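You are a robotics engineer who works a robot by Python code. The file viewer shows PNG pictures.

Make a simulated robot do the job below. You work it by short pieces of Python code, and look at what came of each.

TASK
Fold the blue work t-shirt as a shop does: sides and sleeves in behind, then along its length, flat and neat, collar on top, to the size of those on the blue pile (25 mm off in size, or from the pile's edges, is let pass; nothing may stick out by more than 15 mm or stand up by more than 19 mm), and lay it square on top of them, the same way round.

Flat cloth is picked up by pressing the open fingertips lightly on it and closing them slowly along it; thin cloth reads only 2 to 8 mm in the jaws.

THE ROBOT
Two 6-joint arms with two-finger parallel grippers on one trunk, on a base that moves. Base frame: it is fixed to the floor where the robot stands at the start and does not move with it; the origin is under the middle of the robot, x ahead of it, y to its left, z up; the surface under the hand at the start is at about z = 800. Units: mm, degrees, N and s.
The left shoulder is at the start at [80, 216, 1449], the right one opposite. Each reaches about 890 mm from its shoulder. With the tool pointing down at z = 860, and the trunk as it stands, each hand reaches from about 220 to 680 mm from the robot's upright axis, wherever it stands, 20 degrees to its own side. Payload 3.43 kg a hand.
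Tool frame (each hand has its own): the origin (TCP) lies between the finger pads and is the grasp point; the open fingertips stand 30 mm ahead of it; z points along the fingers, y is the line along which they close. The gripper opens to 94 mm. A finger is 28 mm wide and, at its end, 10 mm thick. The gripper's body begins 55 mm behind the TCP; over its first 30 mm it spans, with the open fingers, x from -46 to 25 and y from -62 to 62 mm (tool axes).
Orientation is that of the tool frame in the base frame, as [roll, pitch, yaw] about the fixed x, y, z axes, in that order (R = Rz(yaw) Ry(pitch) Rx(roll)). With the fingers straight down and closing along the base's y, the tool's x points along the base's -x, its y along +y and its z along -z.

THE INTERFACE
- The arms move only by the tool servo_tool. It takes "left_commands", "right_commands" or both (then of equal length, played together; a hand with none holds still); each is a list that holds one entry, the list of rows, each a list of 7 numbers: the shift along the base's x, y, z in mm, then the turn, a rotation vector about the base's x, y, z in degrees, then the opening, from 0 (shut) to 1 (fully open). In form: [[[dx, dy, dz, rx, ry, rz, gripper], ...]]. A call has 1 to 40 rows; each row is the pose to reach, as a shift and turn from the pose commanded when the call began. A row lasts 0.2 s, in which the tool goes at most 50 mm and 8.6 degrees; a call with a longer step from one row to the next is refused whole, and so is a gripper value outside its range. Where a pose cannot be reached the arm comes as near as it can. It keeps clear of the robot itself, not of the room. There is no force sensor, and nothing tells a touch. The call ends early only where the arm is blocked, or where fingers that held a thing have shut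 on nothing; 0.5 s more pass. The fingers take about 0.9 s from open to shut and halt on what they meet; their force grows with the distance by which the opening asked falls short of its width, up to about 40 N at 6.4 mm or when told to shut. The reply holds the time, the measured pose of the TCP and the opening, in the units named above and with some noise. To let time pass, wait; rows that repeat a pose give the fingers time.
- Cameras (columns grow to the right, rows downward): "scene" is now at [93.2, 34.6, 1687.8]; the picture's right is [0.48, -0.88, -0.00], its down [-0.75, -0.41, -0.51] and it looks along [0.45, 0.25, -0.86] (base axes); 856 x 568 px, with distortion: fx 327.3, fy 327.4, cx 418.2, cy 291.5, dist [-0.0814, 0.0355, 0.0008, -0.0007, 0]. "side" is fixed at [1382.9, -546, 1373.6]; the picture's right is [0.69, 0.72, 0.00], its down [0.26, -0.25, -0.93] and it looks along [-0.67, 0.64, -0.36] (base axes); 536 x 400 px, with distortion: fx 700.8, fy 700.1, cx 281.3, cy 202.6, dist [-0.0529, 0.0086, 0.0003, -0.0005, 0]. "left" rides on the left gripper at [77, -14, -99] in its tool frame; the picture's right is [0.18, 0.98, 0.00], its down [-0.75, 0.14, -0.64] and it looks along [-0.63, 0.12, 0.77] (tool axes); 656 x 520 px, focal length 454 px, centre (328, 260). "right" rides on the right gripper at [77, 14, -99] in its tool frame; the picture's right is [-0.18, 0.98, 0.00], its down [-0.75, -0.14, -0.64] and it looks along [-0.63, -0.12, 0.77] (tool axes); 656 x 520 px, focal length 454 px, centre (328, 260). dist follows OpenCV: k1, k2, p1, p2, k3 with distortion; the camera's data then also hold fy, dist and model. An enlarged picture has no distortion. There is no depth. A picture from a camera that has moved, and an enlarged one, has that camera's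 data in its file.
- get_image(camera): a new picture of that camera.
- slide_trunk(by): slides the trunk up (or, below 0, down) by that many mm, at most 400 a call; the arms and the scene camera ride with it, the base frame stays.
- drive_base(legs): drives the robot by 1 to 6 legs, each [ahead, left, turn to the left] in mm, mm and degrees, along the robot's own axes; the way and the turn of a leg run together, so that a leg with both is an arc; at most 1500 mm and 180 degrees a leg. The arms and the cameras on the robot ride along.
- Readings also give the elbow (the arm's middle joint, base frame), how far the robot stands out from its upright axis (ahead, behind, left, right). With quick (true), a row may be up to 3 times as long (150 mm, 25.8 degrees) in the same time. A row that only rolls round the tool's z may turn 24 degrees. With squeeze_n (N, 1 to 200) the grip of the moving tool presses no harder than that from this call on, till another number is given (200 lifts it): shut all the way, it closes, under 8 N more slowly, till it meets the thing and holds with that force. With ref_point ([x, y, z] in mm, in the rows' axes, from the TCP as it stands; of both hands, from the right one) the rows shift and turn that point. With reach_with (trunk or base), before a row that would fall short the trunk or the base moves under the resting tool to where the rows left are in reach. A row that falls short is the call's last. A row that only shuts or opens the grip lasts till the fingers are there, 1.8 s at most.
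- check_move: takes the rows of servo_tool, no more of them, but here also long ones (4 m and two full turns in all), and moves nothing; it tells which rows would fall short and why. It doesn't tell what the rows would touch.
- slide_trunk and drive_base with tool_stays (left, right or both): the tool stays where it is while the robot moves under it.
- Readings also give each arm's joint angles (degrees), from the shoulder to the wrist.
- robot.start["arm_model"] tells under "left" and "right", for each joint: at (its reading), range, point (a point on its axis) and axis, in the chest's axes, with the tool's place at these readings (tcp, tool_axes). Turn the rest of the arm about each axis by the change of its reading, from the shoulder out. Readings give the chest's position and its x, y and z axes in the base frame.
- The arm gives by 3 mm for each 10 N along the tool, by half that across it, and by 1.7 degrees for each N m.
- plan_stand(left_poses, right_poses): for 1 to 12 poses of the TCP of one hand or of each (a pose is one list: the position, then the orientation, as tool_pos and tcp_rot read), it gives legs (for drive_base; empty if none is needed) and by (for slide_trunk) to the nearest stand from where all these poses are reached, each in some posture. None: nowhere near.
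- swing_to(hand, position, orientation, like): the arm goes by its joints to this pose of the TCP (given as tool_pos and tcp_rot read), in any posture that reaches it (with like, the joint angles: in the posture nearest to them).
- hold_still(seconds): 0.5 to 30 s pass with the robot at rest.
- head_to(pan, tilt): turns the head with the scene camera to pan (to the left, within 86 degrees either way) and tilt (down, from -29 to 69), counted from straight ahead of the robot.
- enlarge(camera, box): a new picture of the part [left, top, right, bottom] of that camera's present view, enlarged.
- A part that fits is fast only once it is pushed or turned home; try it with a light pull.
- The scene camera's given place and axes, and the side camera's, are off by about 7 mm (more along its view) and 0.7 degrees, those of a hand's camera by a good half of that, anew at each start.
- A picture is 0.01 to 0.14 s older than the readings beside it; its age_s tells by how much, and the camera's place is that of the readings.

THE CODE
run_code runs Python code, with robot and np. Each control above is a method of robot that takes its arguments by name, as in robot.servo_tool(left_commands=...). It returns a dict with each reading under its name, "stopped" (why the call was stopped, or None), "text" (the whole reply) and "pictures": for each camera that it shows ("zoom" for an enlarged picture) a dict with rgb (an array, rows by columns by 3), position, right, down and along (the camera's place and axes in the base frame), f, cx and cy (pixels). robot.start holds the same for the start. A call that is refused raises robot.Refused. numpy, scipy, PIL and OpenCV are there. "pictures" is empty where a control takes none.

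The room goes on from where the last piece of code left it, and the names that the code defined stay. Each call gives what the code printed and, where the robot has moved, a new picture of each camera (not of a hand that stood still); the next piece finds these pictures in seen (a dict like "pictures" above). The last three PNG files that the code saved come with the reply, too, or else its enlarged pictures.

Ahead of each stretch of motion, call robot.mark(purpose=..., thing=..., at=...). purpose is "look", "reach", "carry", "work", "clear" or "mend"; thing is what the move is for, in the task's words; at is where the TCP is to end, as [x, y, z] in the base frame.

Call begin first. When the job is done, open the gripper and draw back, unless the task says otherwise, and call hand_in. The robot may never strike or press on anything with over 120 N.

Request:
begin()

```text
The code runs in /workdir/runs/start0.
time: 0.0
left_tool_pos: [473.4, 428.1, 1010.7]
left_tcp_rot: [179.9, 0.1, 180.0]
left_opening: 94.1
left_joint angles: [28.4, 17.4, 0.0, 97.9, 0.0, -115.2, -28.4]
left_elbow: [206.0, 284.0, 1114.0]
right_tool_pos: [646.1, -90.6, 1052.7]
right_tcp_rot: [-180.0, 0.0, -180.0]
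right_opening: 94.1
right_joint angles: [-12.5, 40.9, 0.0, 66.4, 0.0, -107.3, 12.5]
right_elbow: [339.0, -158.0, 1199.0]
trunk travel left (down, up): [-780.0, 60.0]
robot x, y, heading: [-6.3, 1.0, 0.1]
stands out: [690.0, 330.0, 490.0, 300.0]
chest position: [0.4, 0.1, 1448.4]
chest axes: [[1.0, 0.0, -0.0003], [0.0, 1.0, -0.0001], [0.0003, 0.0001, 1.0]]
head pan, tilt: [28.8, 59.4]
at 0 s; pictures: scene, right, left, side
```

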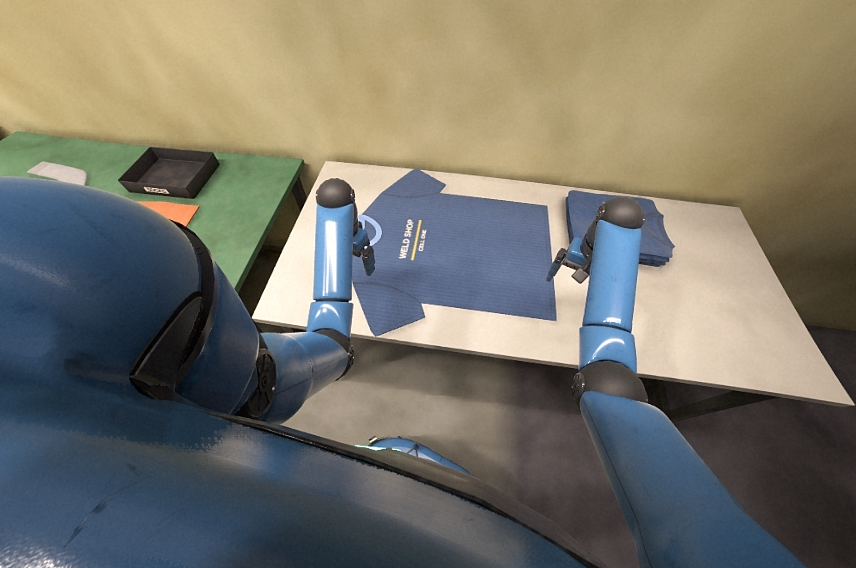

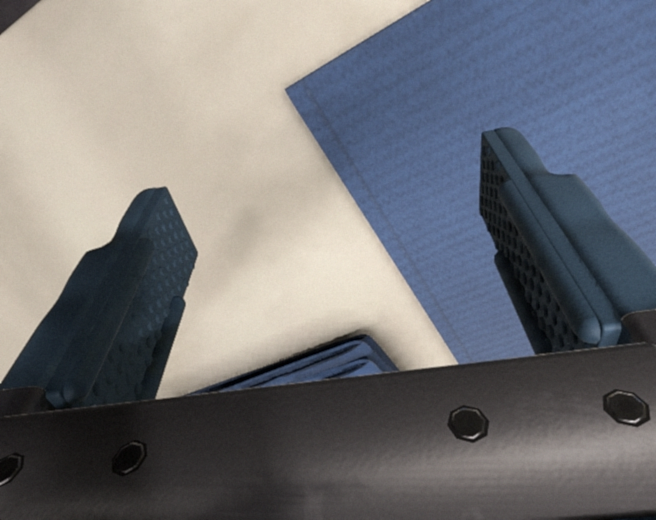

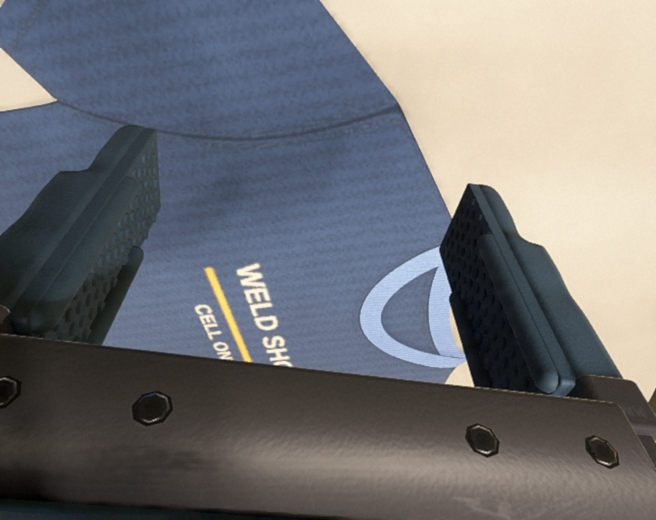

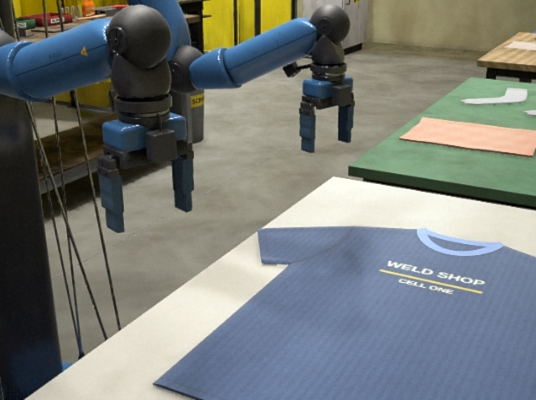

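```python
import json
print(robot.start.keys())
for k,v in robot.start.items():
    if k not in ('pictures','text'): print(k, v)
for c,p in robot.start['pictures'].items():
    print(c,{k:(v if k!='rgb' else v.shape) for k,v in p.items()})
z1=robot.enlarge(camera='scene',box=[540,160,720,290])
z2=robot.enlarge(camera='scene',box=[320,150,590,350])
print(z1['text'])
print({k:(v if k!='rgb' else v.shape) for k,v in z1['pictures']['zoom'].items()})
```

```text
dict_keys(['stopped', 'text', 'time', 'left_tool_pos', 'left_tcp_rot', 'left_opening', 'left_joint angles', 'left_elbow', 'right_tool_pos', 'right_tcp_rot', 'right_opening', 'right_joint angles', 'right_elbow', 'trunk travel left (down, up)', 'robot x, y, heading', 'stands out', 'chest position', 'chest axes', 'head pan, tilt', 'pictures', 'arm_model'])
stopped None
time 0.0
left_tool_pos [473.4, 428.1, 1010.7]
left_tcp_rot [179.9, 0.1, 180.0]
left_opening 94.1
left_joint angles [28.4, 17.4, 0.0, 97.9, 0.0, -115.2, -28.4]
left_elbow [206.0, 284.0, 1114.0]
right_tool_pos [646.1, -90.6, 1052.7]
right_tcp_rot [-180.0, 0.0, -180.0]
right_opening 94.1
right_joint angles [-12.5, 40.9, 0.0, 66.4, 0.0, -107.3, 12.5]
right_elbow [339.0, -158.0, 1199.0]
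trunk travel left (down, up) [-780.0, 60.0]
robot x, y, heading [-6.3, 1.0, 0.1]
stands out [690.0, 330.0, 490.0, 300.0]
chest position [0.4, 0.1, 1448.4]
chest axes [[1.0, 0.0, -0.0003], [0.0, 1.0, -0.0001], [0.0003, 0.0001, 1.0]]
head pan, tilt [28.8, 59.4]
arm_model {'left': {'at': [28.37, 17.38, 0.0, 97.92, -0.02, -115.2, -28.38], 'range': [[-107.0, 107.0], [-66.0, 124.0], [0.0, 0.0], [2.0, 147.0], [-164.0, 164.0], [-115.0, 115.0], [-172.0, 172.0]], 'point': [[79.6, 215.5, 102.1], [79.6, 215.5, 0.2], [108.2, 231.0, -103.5], [206.0, 283.8, -334.6], [300.8, 334.9, -324.6], [472.5, 427.7, -232.2], [472.7, 427.8, -302.2]], 'axis': [[-0.0003, -0.0001, 1.0], [0.4751, -0.8799, 0.0001], [0.0, 0.0, 0.0], [0.4751, -0.8799, 0.0001], [-0.7954, -0.4295, -0.4276], [0.4753, -0.8798, -0.0003], [-0.0016, -0.0012, 1.0]], 'slides': [False, False, False, False, False, False, False], 'tcp': [472.9, 427.9, -437.2], 'tool_axes': [[-1.0, 0.0001, -0.0016], [0.0001, 1.0, 0.0012], [0.0016, 0.0012, -1.0]]}, 'right': {'at': [-12.46, 40.89, 0.0, 66.42, -0.01, -107.32, 12.47], 'range': [[-107.0, 107.0], [-66.0, 124.0], [0.0, 0.0], [2.0, 147.0], [-164.0, 164.0], [-115.0, 115.0], [-172.0, 172.0]], 'point': [[79.6, -215.7, 102.1], [79.6, -215.7, 0.2], [149.1, -200.4, -82.0], [338.7, -158.5, -249.5], [444.2, -135.2, -254.5], [645.4, -90.7, -190.2], [645.5, -90.7, -260.2]], 'axis': [[0.0003, 0.0001, -1.0], [0.2157, -0.9765, 0.0], [0.0, 0.0, 0.0], [0.2157, -0.9765, 0.0], [0.9321, 0.2059, 0.2979], [0.2157, -0.9765, 0.0002], [0.0002, -0.0002, -1.0]], 'slides': [False, False, False, False, False, False, False], 'tcp': [645.5, -90.8, -395.2], 'tool_axes': [[-1.0, 0.0002, -0.0002], [0.0002, 1.0, -0.0002], [0.0002, -0.0002, -1.0]]}}
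scene {'position': array([  93.2,   34.6, 1687.8]), 'right': array([ 4.816e-01, -8.764e-01, -1.000e-04]), 'down': array([-0.7543, -0.4145, -0.5092]), 'along': array([ 0.4462,  0.2453, -0.8607]), 'f': 327.3, 'cx': 418.2, 'cy': 291.5, 'fy': 327.4, 'dist': array([-0.0814,  0.0355,  0.0008, -0.0007,  0.    ]), 'model': 'radial', 'age_s': 0.044, 'rgb': (568, 856, 3)}
right {'position': array([ 569.3,  -77.8, 1152.2]), 'right': array([ 1.842e-01,  9.829e-01, -4.000e-04]), 'down': array([ 0.7531, -0.1408,  0.6427]), 'along': array([ 0.6317, -0.1186, -0.7662]), 'f': 454.0, 'cx': 328.0, 'cy': 260.0, 'age_s': 0.027, 'rgb': (520, 656, 3)}
left {'position': array([ 395.1,  413.5, 1110.3]), 'right': array([-1.843e-01,  9.828e-01,  5.000e-04]), 'down': array([0.7521, 0.1407, 0.6438]), 'along': array([ 0.6327,  0.1191, -0.7652]), 'f': 454.0, 'cx': 328.0, 'cy': 260.0, 'age_s': 0.049, 'rgb': (520, 656, 3)}
side {'position': array([1382.9, -546. , 1373.6]), 'right': array([0.69  , 0.7238, 0.    ]), 'down': array([ 0.2619, -0.2497, -0.9322]), 'along': array([-0.6747,  0.6432, -0.3619]), 'f': 700.8, 'cx': 281.3, 'cy': 202.6, 'fy': 700.1, 'dist': array([-0.0529,  0.0086,  0.0003, -0.0005,  0.    ]), 'model': 'radial', 'age_s': 0.068, 'rgb': (400, 536, 3)}
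4.15 times; it has an f, cx and cy of its own
{'position': array([  93.2,   34.6, 1687.8]), 'right': array([ 4.816e-01, -8.764e-01, -1.000e-04]), 'down': array([-0.7543, -0.4145, -0.5092]), 'along': array([ 0.4462,  0.2453, -0.8607]), 'f': 1359.4, 'cx': -487.3, 'cy': 574.9, 'age_s': 0.044, 'rgb': (569, 856, 3)}
at 0 s; pictures: 002_zoom.png, 003_zoom.png
```

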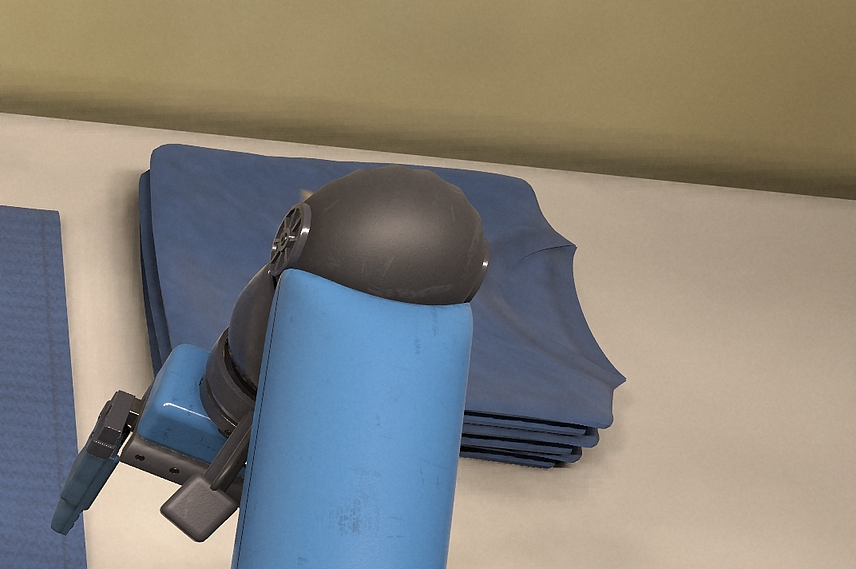

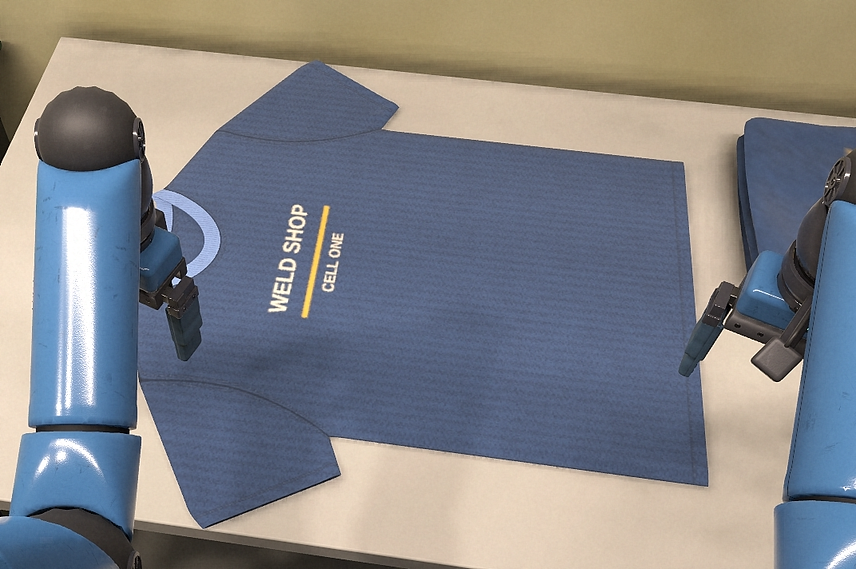

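```python
import cv2
from PIL import Image
def ray(p,u,v):
    x=(u-p['cx'])/p['f']; y=(v-p['cy'])/p.get('fy',p['f'])
    if 'dist' in p and p['dist'] is not None:
        K=np.array([[p['f'],0,p['cx']],[0,p.get('fy',p['f']),p['cy']],[0,0,1.]])
        q=cv2.undistortPoints(np.array([[[u,v]]],float),K,np.array(p['dist'],float))
        x,y=q[0,0]
    d=np.array(p['along'])+x*np.array(p['right'])+y*np.array(p['down'])
    return np.array(p['position'],float),d/np.linalg.norm(d)
def onz(p,u,v,z):
    o,d=ray(p,u,v); return o+d*(z-o[2])/d[2]
def proj(p,P):
    P=np.asarray(P,float); D=P-np.array(p['position'])
    z=D@np.array(p['along']); x=D@np.array(p['right'])/z; y=D@np.array(p['down'])/z
    if 'dist' in p and p['dist'] is not None:
        k1,k2,p1,p2,k3=p['dist']; r2=x*x+y*y; s=1+k1*r2+k2*r2*r2+k3*r2**3
        x,y=x*s+2*p1*x*y+p2*(r2+2*x*x), y*s+p1*(r2+2*y*y)+2*p2*x*y
    u=x*p['f']+p['cx']; v=y*p.get('fy',p['f'])+p['cy']
    u=np.where(z>0,u,-1e4)
    return np.stack([u,v],-1)
def tri(obs):
    A=np.zeros((3,3));b=np.zeros(3)
    R=[ray(*o) for o in obs]
    for o,d in R:
        M=np.eye(3)-np.outer(d,d);A+=M;b+=M@o
    P=np.linalg.solve(A,b)
    return P,[round(float(np.linalg.norm(np.cross(P-o,d))),1) for o,d in R]
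S0=robot.start['pictures']
# shirt near hem corner
print(tri([(S0['right'],286,90),(S0['side'],153,384),(S0['scene'],556.5,320.5)]))
print(tri([(S0['right'],286,90),(S0['side'],153,384)]))
print(tri([(S0['left'],57,100),(S0['side'],289,265),(S0['scene'],421,304)]))
print(tri([(S0['left'],57,100),(S0['side'],289,265)]))
print(tri([(S0['left'],400,105),(S0['side'],353,226)]))
print(tri([(S0['left'],208,268),(S0['side'],380,270),(S0['scene'],412,260.5)]))
for n,uv in dict(tnl=(252,318),tfl=(325,161),tfr=(740,207),tnr=(855,405),hn=(556.5,320.5),hf=(548,205.5)).items():
    print(n,onz(S0['scene'],*uv,800).round())
```

```text
(array([ 680.90884827, -128.77609288,  794.78905721]), [7.5, 8.0, 9.9])
(array([ 687.24096144, -128.77063304,  801.72634032]), [4.2, 4.2])
(array([537.88986538, 261.78351643, 795.71495667]), [12.2, 12.7, 15.7])
(array([549.162156  , 257.87810168, 801.17660293]), [7.6, 7.6])
(array([508.66229237, 489.17139806, 796.4229171 ]), [4.2, 4.2])
(array([670.88780867, 366.24788577, 796.72469785]), [13.2, 10.9, 17.0])
tnl [226. 688. 800.]
tfl [926. 941. 800.]
tfr [1506. -639.  800.]
tnr [ 808. -903.  800.]
hn [ 666. -130.  800.]
hf [1126.   37.  800.]
at 0 s; pictures: none, as the robot has not moved
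```

```python
TH=np.radians(20.0)
EU=np.array([np.cos(TH),np.sin(TH),0]); EV=np.array([-np.sin(TH),np.cos(TH),0]); EZ=np.array([0,0,1.])
def T2B(u,v,z): return u*EU+v*EV+z*EZ
def B2T(P): P=np.asarray(P,float); return np.array([P@EU,P@EV,P[2]])
def ortho(p,u0,u1,v0,v1,z=800,s=1.0,grid=50,name=None):
    # picture: up = +u, left = +v
    us=np.arange(u1,u0,-1/s); vs=np.arange(v1,v0,-1/s)
    V,U=np.meshgrid(vs,us)
    P=U[...,None]*EU+V[...,None]*EV+z*EZ
    q=proj(p,P).astype(np.float32)
    im=cv2.remap(np.ascontiguousarray(p['rgb']),q[...,0],q[...,1],cv2.INTER_CUBIC)
    if grid:
        ov=im.copy()
        for u in range(int(np.ceil(u0/grid))*grid,int(u1)+1,grid):
            y=int(round((u1-u)*s)); cv2.line(ov,(0,y),(im.shape[1],y),(255,255,0),1)
        for v in range(int(np.ceil(v0/grid))*grid,int(v1)+1,grid):
            x=int(round((v1-v)*s)); cv2.line(ov,(x,0),(x,im.shape[0]),(255,255,0),1)
        im=cv2.addWeighted(ov,0.3,im,0.7,0)
        for u in range(int(np.ceil(u0/grid))*grid,int(u1)+1,grid):
            y=int(round((u1-u)*s)); cv2.putText(im,str(u),(2,y-2),0,0.4,(255,0,0),1)
        for v in range(int(np.ceil(v0/grid))*grid,int(v1)+1,grid):
            x=int(round((v1-v)*s)); cv2.putText(im,str(v),(x+1,12),0,0.35,(255,0,0),1)
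    if name: Image.fromarray(im).save(name)
    return im
ortho(S0['scene'],350,1300,-1200,650,800,0.8,100,'o1.png')
ortho(z2['pictures']['zoom'],400,1250,-500,550,800,1.1,50,'o2.png')
ortho(S0['side'],400,1250,-500,550,800,1.1,50,'o3.png');
```

```text
at 0 s; pictures: o1.png, o2.png, o3.png
```

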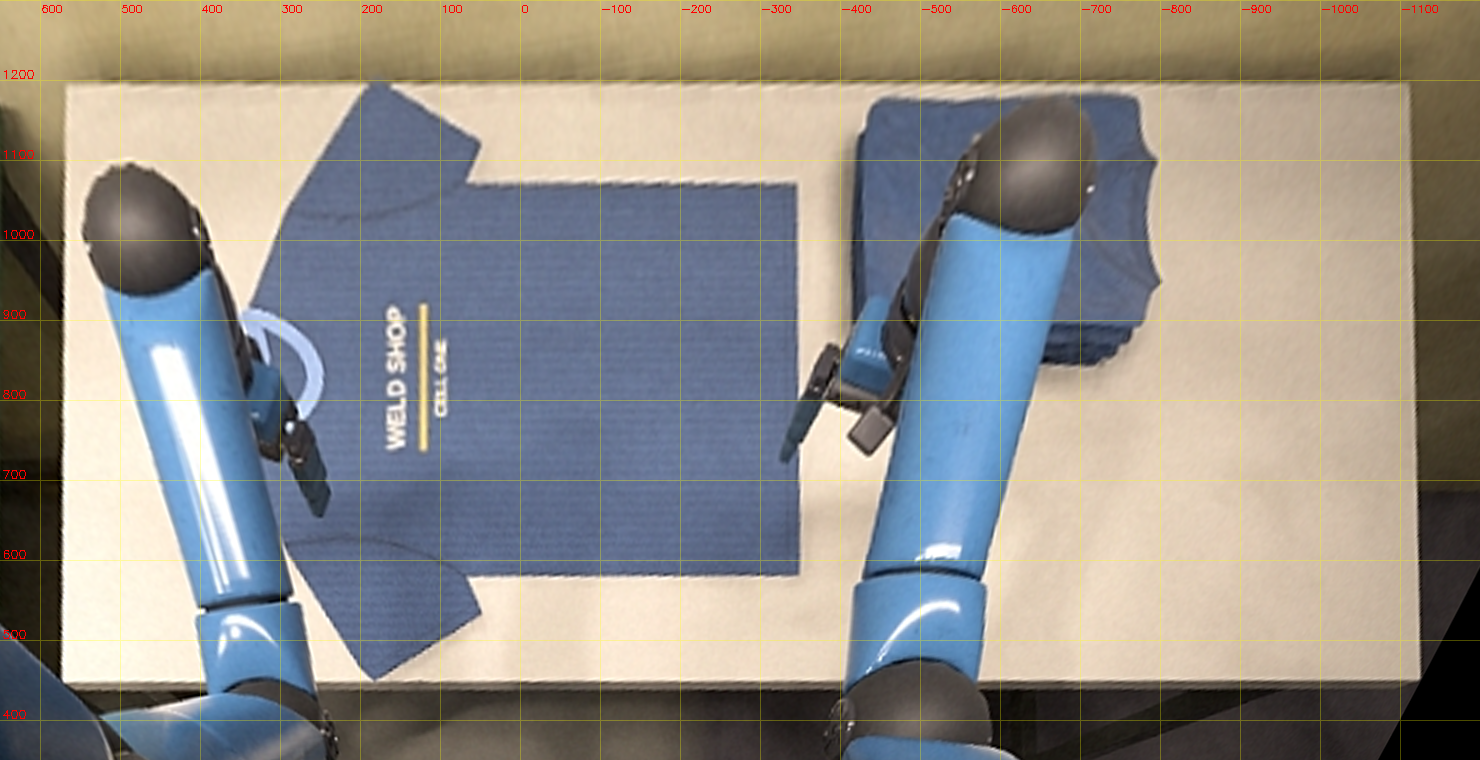

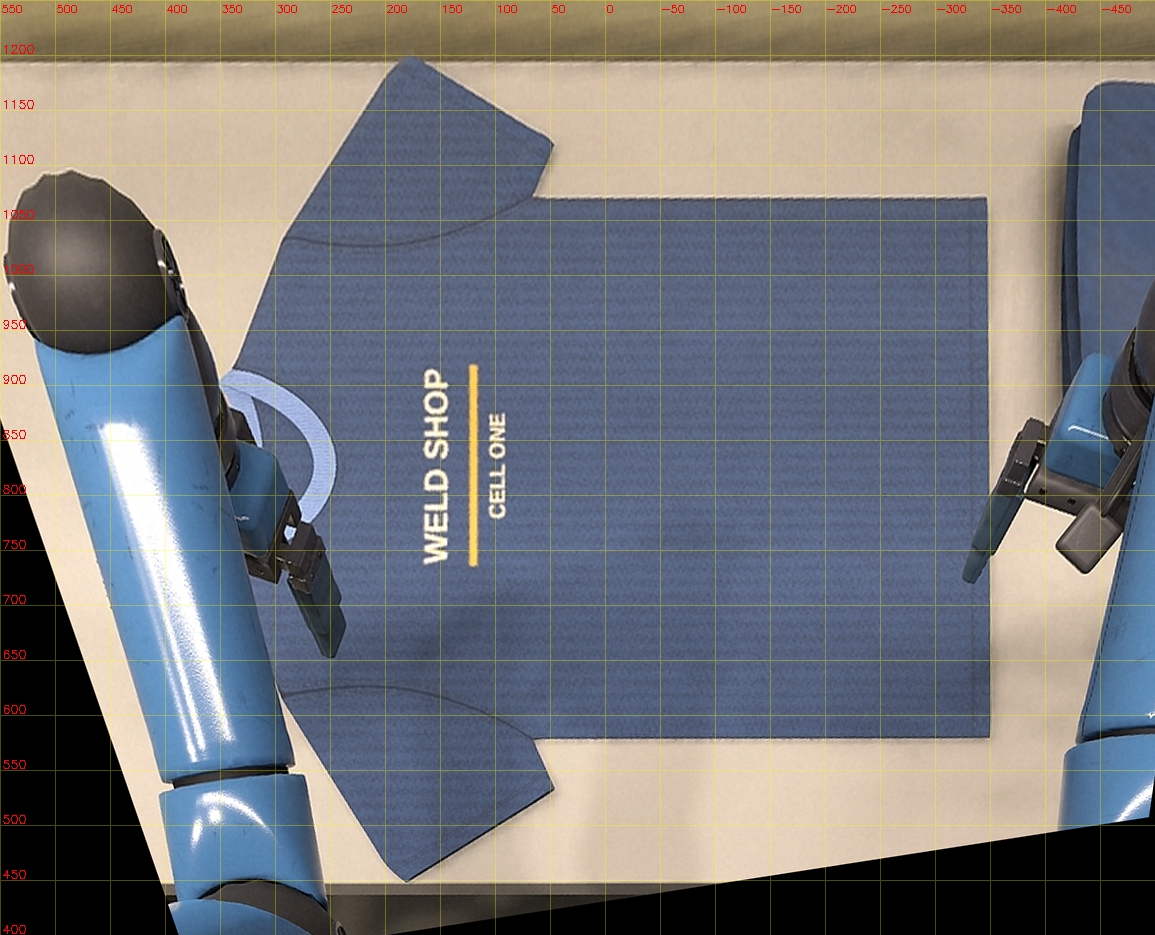

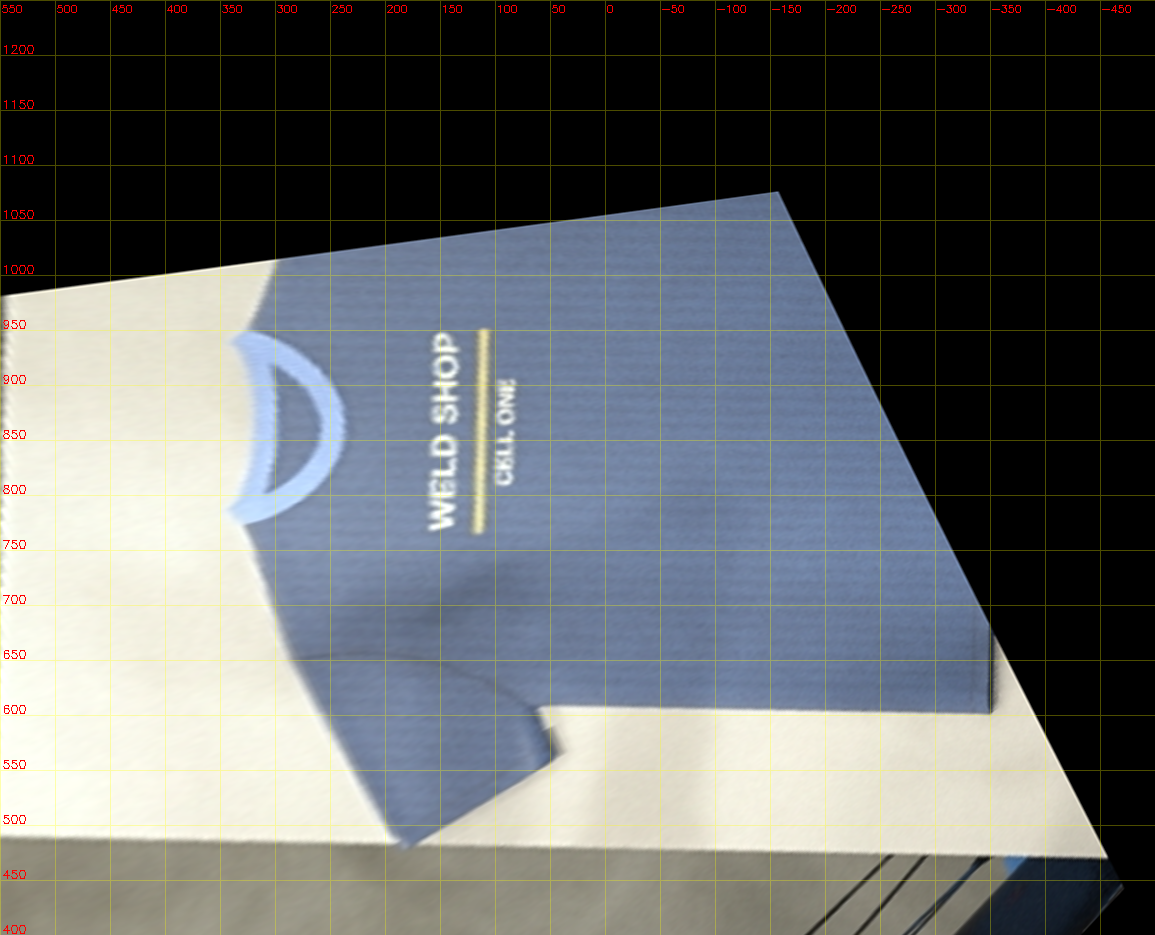

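```python
a=robot.enlarge(camera='side',box=[230,190,370,290])
b=robot.enlarge(camera='right',box=[170,270,470,420])
c=robot.enlarge(camera='scene',box=[240,300,720,520])
for z in (0,100,200,300): print(z,onz(S0['scene'],400,437,z).round(),onz(S0['scene'],372,440,z).round(),onz(S0['scene'],465,468,z).round())
```

```text
0 [216. 201.   0.] [139. 312.   0.] [ 243. -130.    0.]
100 [208. 192. 100.] [136. 295. 100.] [ 234. -120.  100.]
200 [201. 182. 200.] [133. 279. 200.] [ 225. -111.  200.]
300 [194. 172. 300.] [131. 263. 300.] [ 216. -101.  300.]
at 0 s; pictures: 004_zoom.png, 005_zoom.png, 006_zoom.png
```

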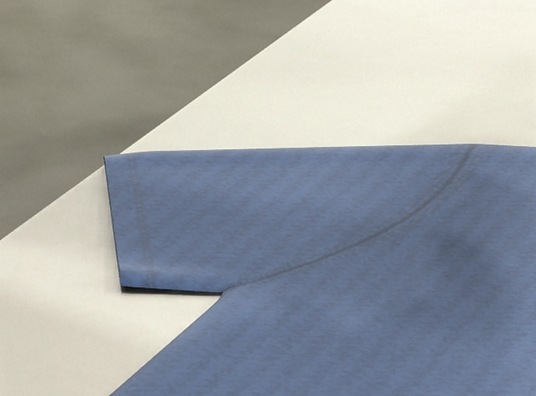

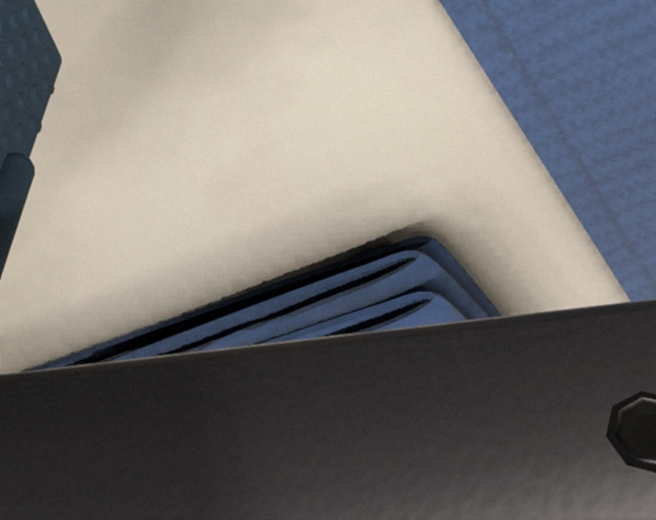

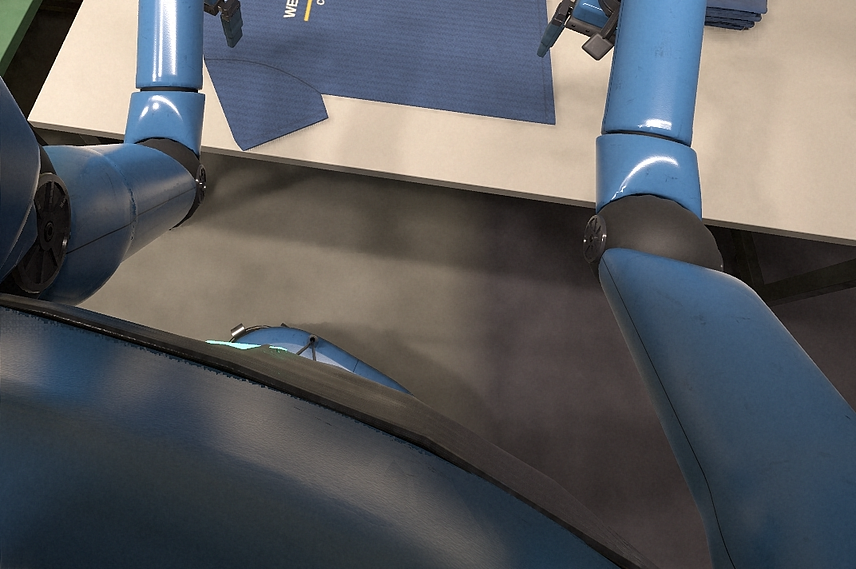

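```python
a=robot.enlarge(camera='side',box=[140,340,230,400])
b=robot.enlarge(camera='left',box=[340,230,500,390])
c=robot.enlarge(camera='side',box=[0,60,260,400])
for uv in [(28,130),(45,250),(60,380),(118,325),(50,100),(80,360)]:
    o,d=ray(S0['side'],*uv)
    print(uv,[ (o+d*(y-o[1])/d[1]).round() for y in (0,100,200)])
```

```text
(28, 130) [array([ 101.,    0., 1018.]), array([-134.,  100.,  953.]), array([-369.,  200.,  887.])]
(45, 250) [array([105.,   0., 764.]), array([-129.,  100.,  652.]), array([-362.,  200.,  540.])]
(60, 380) [array([ 89.,   0., 435.]), array([-148.,  100.,  263.]), array([-385.,  200.,   91.])]
(118, 325) [array([380.,   0., 706.]), array([196., 100., 584.]), array([ 12., 200., 462.])]
(50, 100) [array([ 212.,    0., 1095.]), array([  -2.,  100., 1044.]), array([-217.,  200.,  993.])]
(80, 360) [array([204.,   0., 545.]), array([-12., 100., 393.]), array([-228.,  200.,  242.])]
at 0 s; pictures: 007_zoom.png, 008_zoom.png, 009_zoom.png
```

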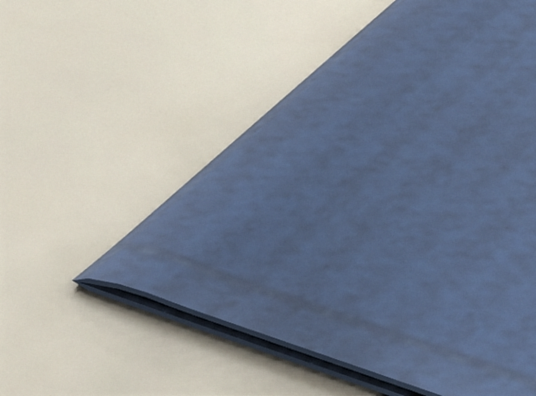

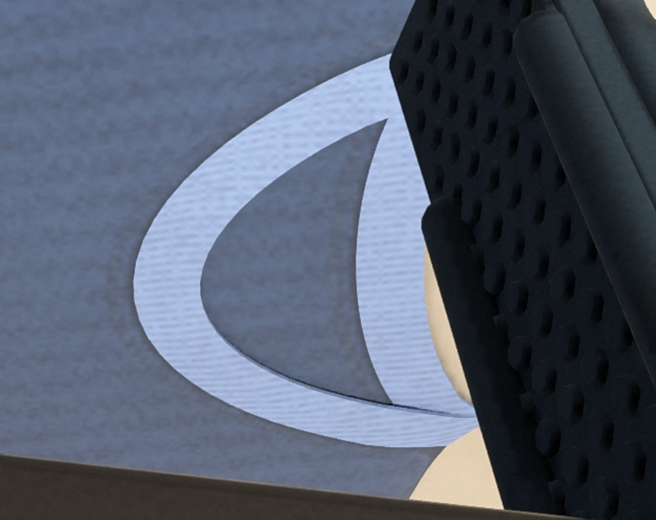

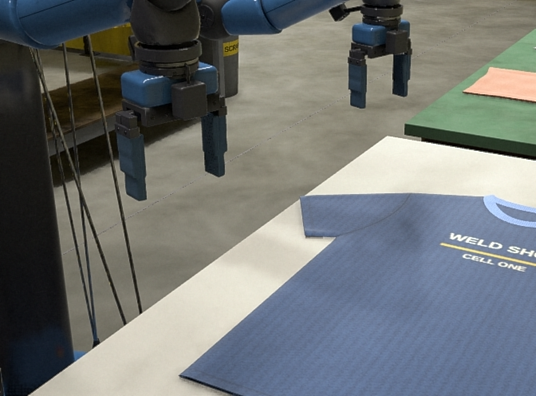

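```python
import time
from scipy.spatial.transform import Rotation as Rot
from scipy.optimize import least_squares
AM=robot.start['arm_model']
JI=[0,1,3,4,5,6]
def fk(h,q):
    m=AM[h]; R=np.eye(3); t=np.zeros(3); pts=[]
    for i in range(7):
        p=np.array(m['point'][i]); pts.append(R@p+t)
        a=np.array(m['axis'][i])
        if np.linalg.norm(a)<.5: continue
        Ri=Rot.from_rotvec(a/np.linalg.norm(a)*np.radians(q[i]-m['at'][i])).as_matrix()
        t=R@(p-Ri@p)+t; R=R@Ri
    return R@np.array(m['tcp'])+t, R@np.array(m['tool_axes']).T, pts
def Rz(d): return Rot.from_euler('z',d,degrees=True).as_matrix()
def ik(h,P,R,stand,q0=None):
    # stand: (x,y,heading,chest z)
    C=Rz(stand[2]); c=np.array([stand[0],stand[1],stand[3]])
    Pl=C.T@(P-c); Rl=C.T@R
    m=AM[h]; lo=np.array([m['range'][i][0] for i in JI]); hi=np.array([m['range'][i][1] for i in JI])
    q0=np.array(m['at'] if q0 is None else q0,float)
    def full(x):
        q=np.zeros(7); q[JI]=x; return q
    def f(x):
        p,r,_=fk(h,full(x)); return np.r_[p-Pl,200*Rot.from_matrix(r@Rl.T).as_rotvec()]
    s=least_squares(f,np.clip(q0[JI],lo+.01,hi-.01),bounds=(lo,hi),max_nfev=60)
    q=full(s.x); pts=fk(h,q)[2]
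    return q,float(np.linalg.norm(s.fun)),C@pts[3]+c,C@pts[5]+c
def toolR(xaz,tilt=0,tiltaz=0):
    # tool down, its x at table azimuth xaz (0=+u, 90=+v); then fingers swung by tilt toward table azimuth tiltaz
    a=np.radians(xaz); x=np.cos(a)*EU+np.sin(a)*EV; z=-EZ; y=np.cross(z,x)
    R=np.stack([x,y,z],1)
    b=np.radians(tiltaz); d=np.cos(b)*EU+np.sin(b)*EV
    return Rot.from_rotvec(np.cross(z,d)*np.radians(tilt)).as_matrix()@R
def standT(u,v,hd,z):
    p=T2B(u,v,0); return (p[0],p[1],20+hd,z)
for n,c,uv in [('hem near','right',(286,90)),('armpit','left',(57,100)),('shoulder','left',(400,105)),('stripe end','left',(208,268)),('pile nl','right',(364,338))]:
    print(n,B2T(onz(S0[c],*uv,803)).round())
print('leg',[B2T(onz(S0['scene'],655,400,z)).round() for z in (0,200,400,600)])
for ua in (240,280,320):
  for zc in (1150,1250,1350):
    st=standT(ua,-12,0,zc)
    out=[]
    for (u,z,t) in [(965,830,0),(1060,1330,60),(800,1200,45),(540,830,20),(540,830,45)]:
        q,e,el,w=ik('left',T2B(u,300,z),toolR(90,t,0),st)
        out.append((round(e),int(el[2]),int(B2T(el)[0]),int(q[3]),int(q[5])))
    print(ua,zc,out)
```

```text
hem near [ 598. -358.  803.]
armpit [597.  52. 803.]
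shoulder [639. 283. 803.]
stripe end [759. 104. 803.]
pile nl [ 885. -442.  803.]
leg [array([  629., -1160.,     0.]), array([  567., -1022.,   200.]), array([ 504., -885.,  400.]), array([ 441., -747.,  600.])]
240 1150 [(0, 1005, 650, 41, -101), (0, 1190, 676, 55, -86), (78, 952, 605, 127, -114), (51, 789, 277, 146, -114), (45, 813, 251, 146, -94)]
240 1250 [(2, 1135, 661, 12, -77), (0, 1192, 674, 70, -85), (46, 989, 562, 132, -114), (0, 905, 219, 142, -100), (0, 942, 199, 140, -74)]
240 1350 [(30, 1187, 641, 12, -64), (0, 1213, 652, 77, -80), (6, 1051, 519, 131, -114), (0, 1014, 200, 126, -81), (0, 1039, 202, 122, -60)]
280 1150 [(0, 950, 660, 61, -111), (0, 1160, 717, 69, -95), (91, 936, 623, 134, -114), (70, 794, 304, 146, -114), (51, 823, 332, 146, -104)]
280 1250 [(0, 1034, 649, 49, -96), (0, 1166, 708, 82, -93), (59, 969, 576, 140, -114), (0, 921, 241, 146, -99), (0, 957, 284, 142, -83)]
280 1350 [(4, 1183, 679, 12, -68), (0, 1187, 680, 88, -87), (17, 1033, 529, 139, -114), (0, 1029, 229, 129, -80), (0, 1050, 287, 123, -70)]
320 1150 [(16, 912, 671, 74, -114), (0, 1139, 756, 80, -103), (102, 928, 637, 140, -114), (85, 803, 346, 146, -114), (51, 829, 426, 146, -114)]
320 1250 [(0, 991, 652, 65, -104), (0, 1146, 742, 92, -100), (70, 953, 589, 146, -114), (10, 935, 294, 146, -99), (5, 960, 397, 143, -96)]
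320 1350 [(0, 1094, 655, 46, -85), (0, 1166, 708, 98, -93), (26, 1017, 538, 146, -114), (0, 1045, 282, 131, -80), (22, 1056, 354, 126, -77)]
at 0 s; pictures: none, as the robot has not moved
```

```python
a=robot.enlarge(camera='side',box=[0,0,200,150])
b=robot.enlarge(camera='side',box=[20,270,190,400])
c=robot.enlarge(camera='scene',box=[350,410,490,500])
```

```text
at 0 s; pictures: 010_zoom.png, 011_zoom.png, 012_zoom.png
```

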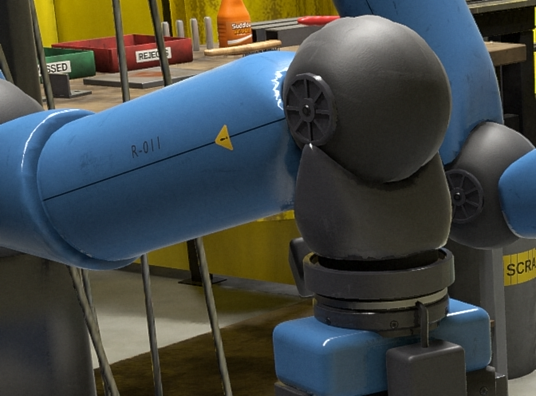

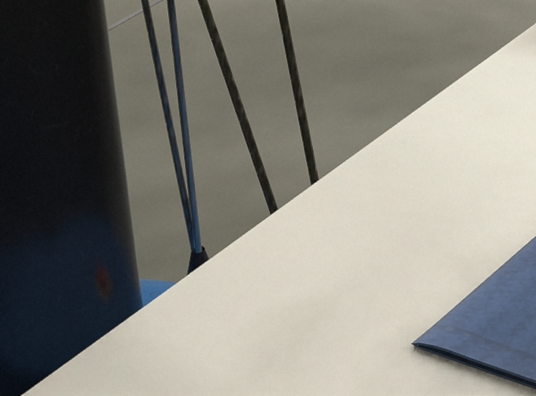

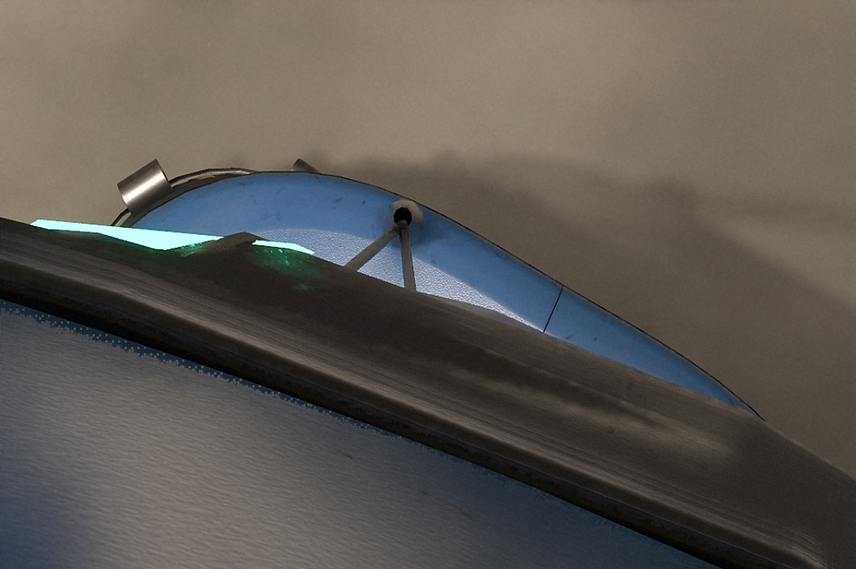

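```python
zs=b['pictures']['zoom']; zc_=c['pictures']['zoom']
A,e=tri([(S0['side'],139,433),(zc_,402,216)]); print(A.round(),e)
def plane(p,a,b):
    o,d1=ray(p,*a); _,d2=ray(p,*b); n=np.cross(d1,d2); return n/np.linalg.norm(n)
for nm,l1 in dict(B=((203,0),(273,210)),D=((281,0),(314,180))).items():
    for nm2,l2 in dict(l=((398,230),(347,268)),r=((404,230),(410,290))).items():
        d=np.cross(plane(zs,*l1),plane(zc_,*l2)); d/=d[2]
        print(nm,nm2,(A+d*(790-A[2])).round(),(A+d*(1400-A[2])).round())
print(robot.plan_stand(left_poses=[list(T2B(973,290,830))+[180,0,110]],right_poses=[list(T2B(973,-335,830))+[180,0,-70]])['text'])
```

```text
[203. 111. 291.] [8.7, 8.7]
B l [ 631. -150.  790.] [1153. -469. 1400.]
B r [112.  50. 790.] [ 1.0e+00 -2.6e+01  1.4e+03]
D l [ 99. 123. 790.] [ -29.  138. 1400.]
D r [168.  89. 790.] [ 125.   61. 1400.]
legs: [[300.0, 150.0, 0.0], [0.0, 0.0, 15.0]]
by: -200.0
at 0 s; pictures: scene, side
```

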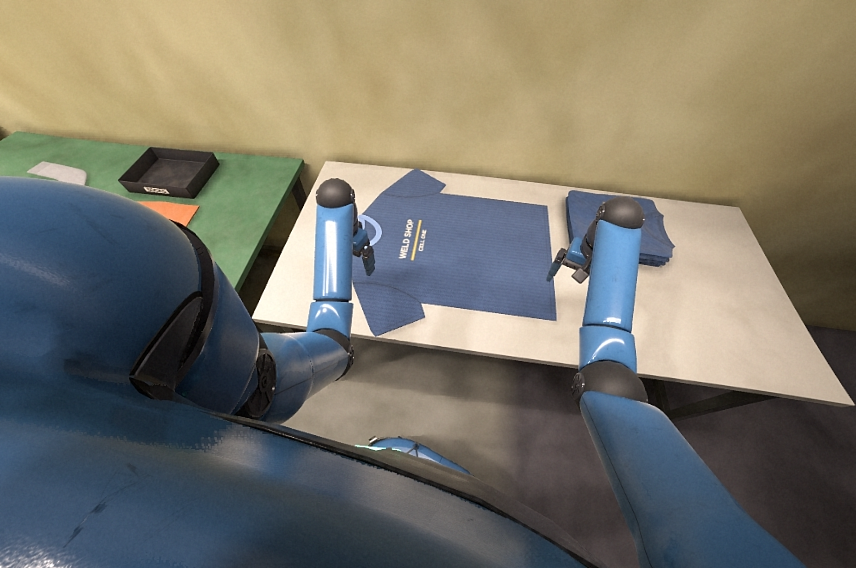

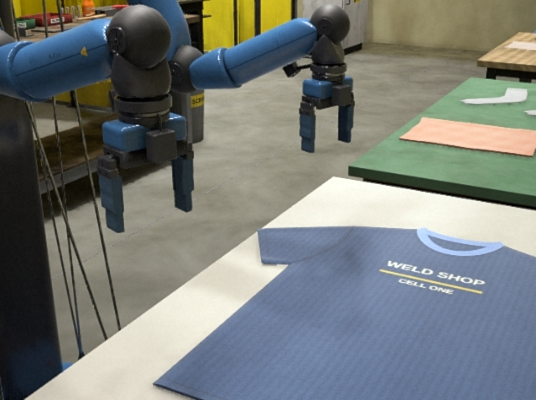

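```python
ST={'r':robot.start}
def keep(r):
    ST['r']=r
    if r.get('stopped'): print('STOPPED',r['stopped'])
    return r
def leg_to(u,v,hd):
    x,y,h=ST['r']['robot x, y, heading']
    p=T2B(u,v,0); d=np.array([p[0]-x,p[1]-y,0]); t=20+hd-h
    l=Rz(-(h+t/2))@d/np.sinc(np.radians(t/2)/np.pi)
    return [float(l[0]),float(l[1]),float(t)]
def show():
    r=ST['r']
    x,y,h=r['robot x, y, heading']
    print('t',r['time'],'stand',B2T([x,y,0])[:2].round(1),round(h-20,1),'chest z',r['chest position'][2],'head',r['head pan, tilt'])
    for h in ('left','right'):
        print(h,B2T(r[h+'_tool_pos']).round(1),r[h+'_tcp_rot'],'open',r[h+'_opening'],'q',r[h+'_joint angles'],'elbow',B2T(r[h+'_elbow']).round())
robot.mark(purpose='reach',thing='blue work t-shirt',at=[float(x) for x in T2B(973,290,830)])
r=keep(robot.drive_base(legs=[leg_to(298,-22,0)])); print(r['text'])
r=keep(robot.head_to(pan=-12,tilt=55))
show()
```

```text
time: 3.4
left_tool_pos: [595.3, 643.4, 1009.8]
left_tcp_rot: [-180.0, 0.0, -160.2]
left_opening: 94.1
left_joint angles: [28.4, 17.4, 0.0, 97.8, 0.0, -115.1, -28.4]
left_elbow: [392.0, 417.0, 1114.0]
right_tool_pos: [933.8, 214.1, 1052.2]
right_tcp_rot: [180.0, -0.1, -160.2]
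right_opening: 94.1
right_joint angles: [-12.5, 41.0, 0.0, 66.3, 0.0, -107.3, 12.5]
right_elbow: [667.0, 46.0, 1199.0]
trunk travel left (down, up): [-780.0, 60.0]
robot x, y, heading: [294.7, 82.4, 20.0]
stands out: [690.0, 390.0, 490.0, 360.0]
chest position: [295.9, 80.3, 1448.4]
chest axes: [[0.9406, 0.3395, -0.0014], [-0.3395, 0.9406, 0.0], [0.0013, 0.0005, 1.0]]
head pan, tilt: [28.8, 59.4]
t 4.9 stand [304.7 -23.3] 0.0 chest z 1448.4 head [-12.1, 54.9]
left [ 778.3  400.9 1010.3] [179.9, 0.0, -160.2] open 94.1 q [28.4, 17.4, 0.0, 97.8, 0.0, -115.1, -28.4] elbow [ 511.  258. 1114.]
right [ 949.3 -118.4 1052.9] [180.0, 0.0, -160.2] open 94.1 q [-12.5, 40.9, 0.0, 66.4, 0.0, -107.3, 12.5] elbow [ 643. -185. 1199.]
at 5 s; pictures: scene, right, left, side
```

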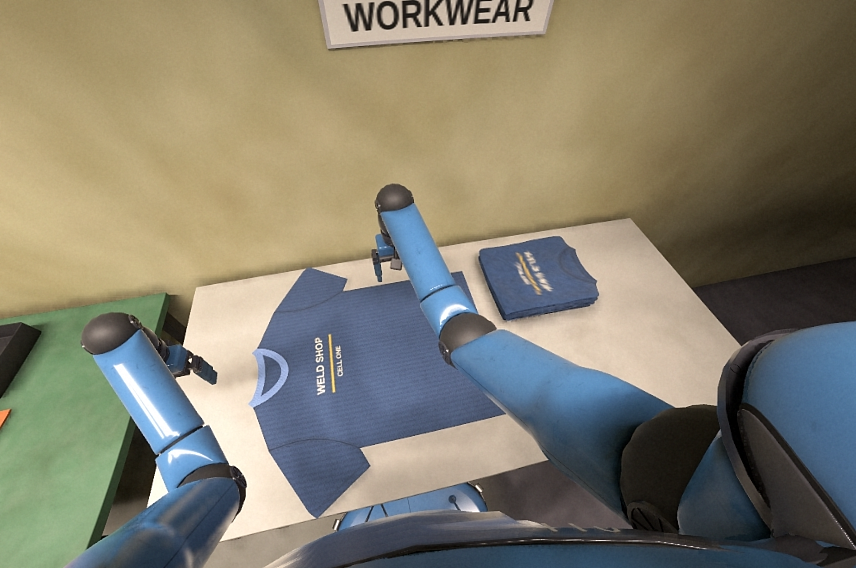

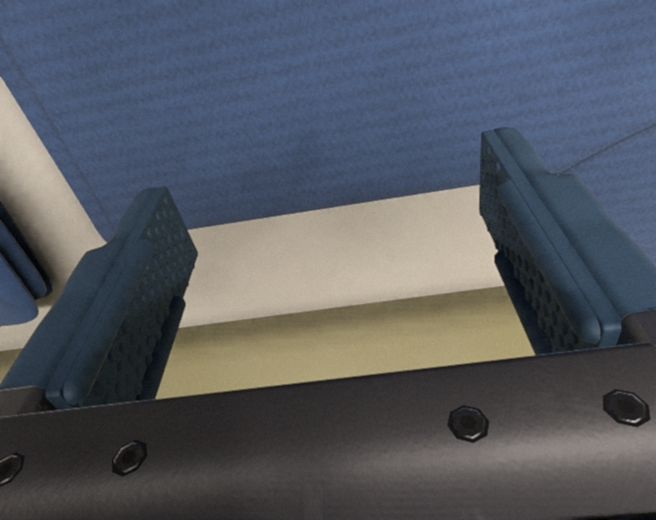

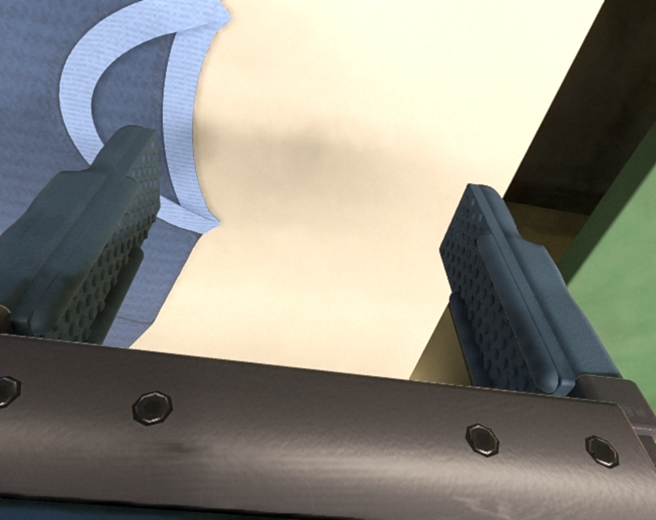

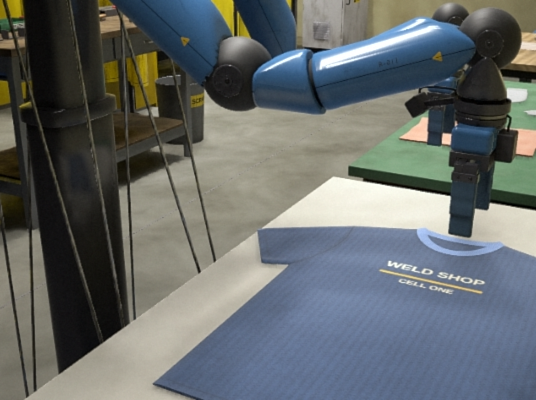

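```python
S1=dict(seen)
zp=robot.enlarge(camera='scene',box=[465,222,615,332])['pictures']['zoom']
zsh=robot.enlarge(camera='scene',box=[180,250,520,530])['pictures']['zoom']
zside=robot.enlarge(camera='side',box=[230,160,536,389])['pictures']['zoom']
```

```text
at 5 s; pictures: 018_zoom.png, 019_zoom.png, 020_zoom.png
```

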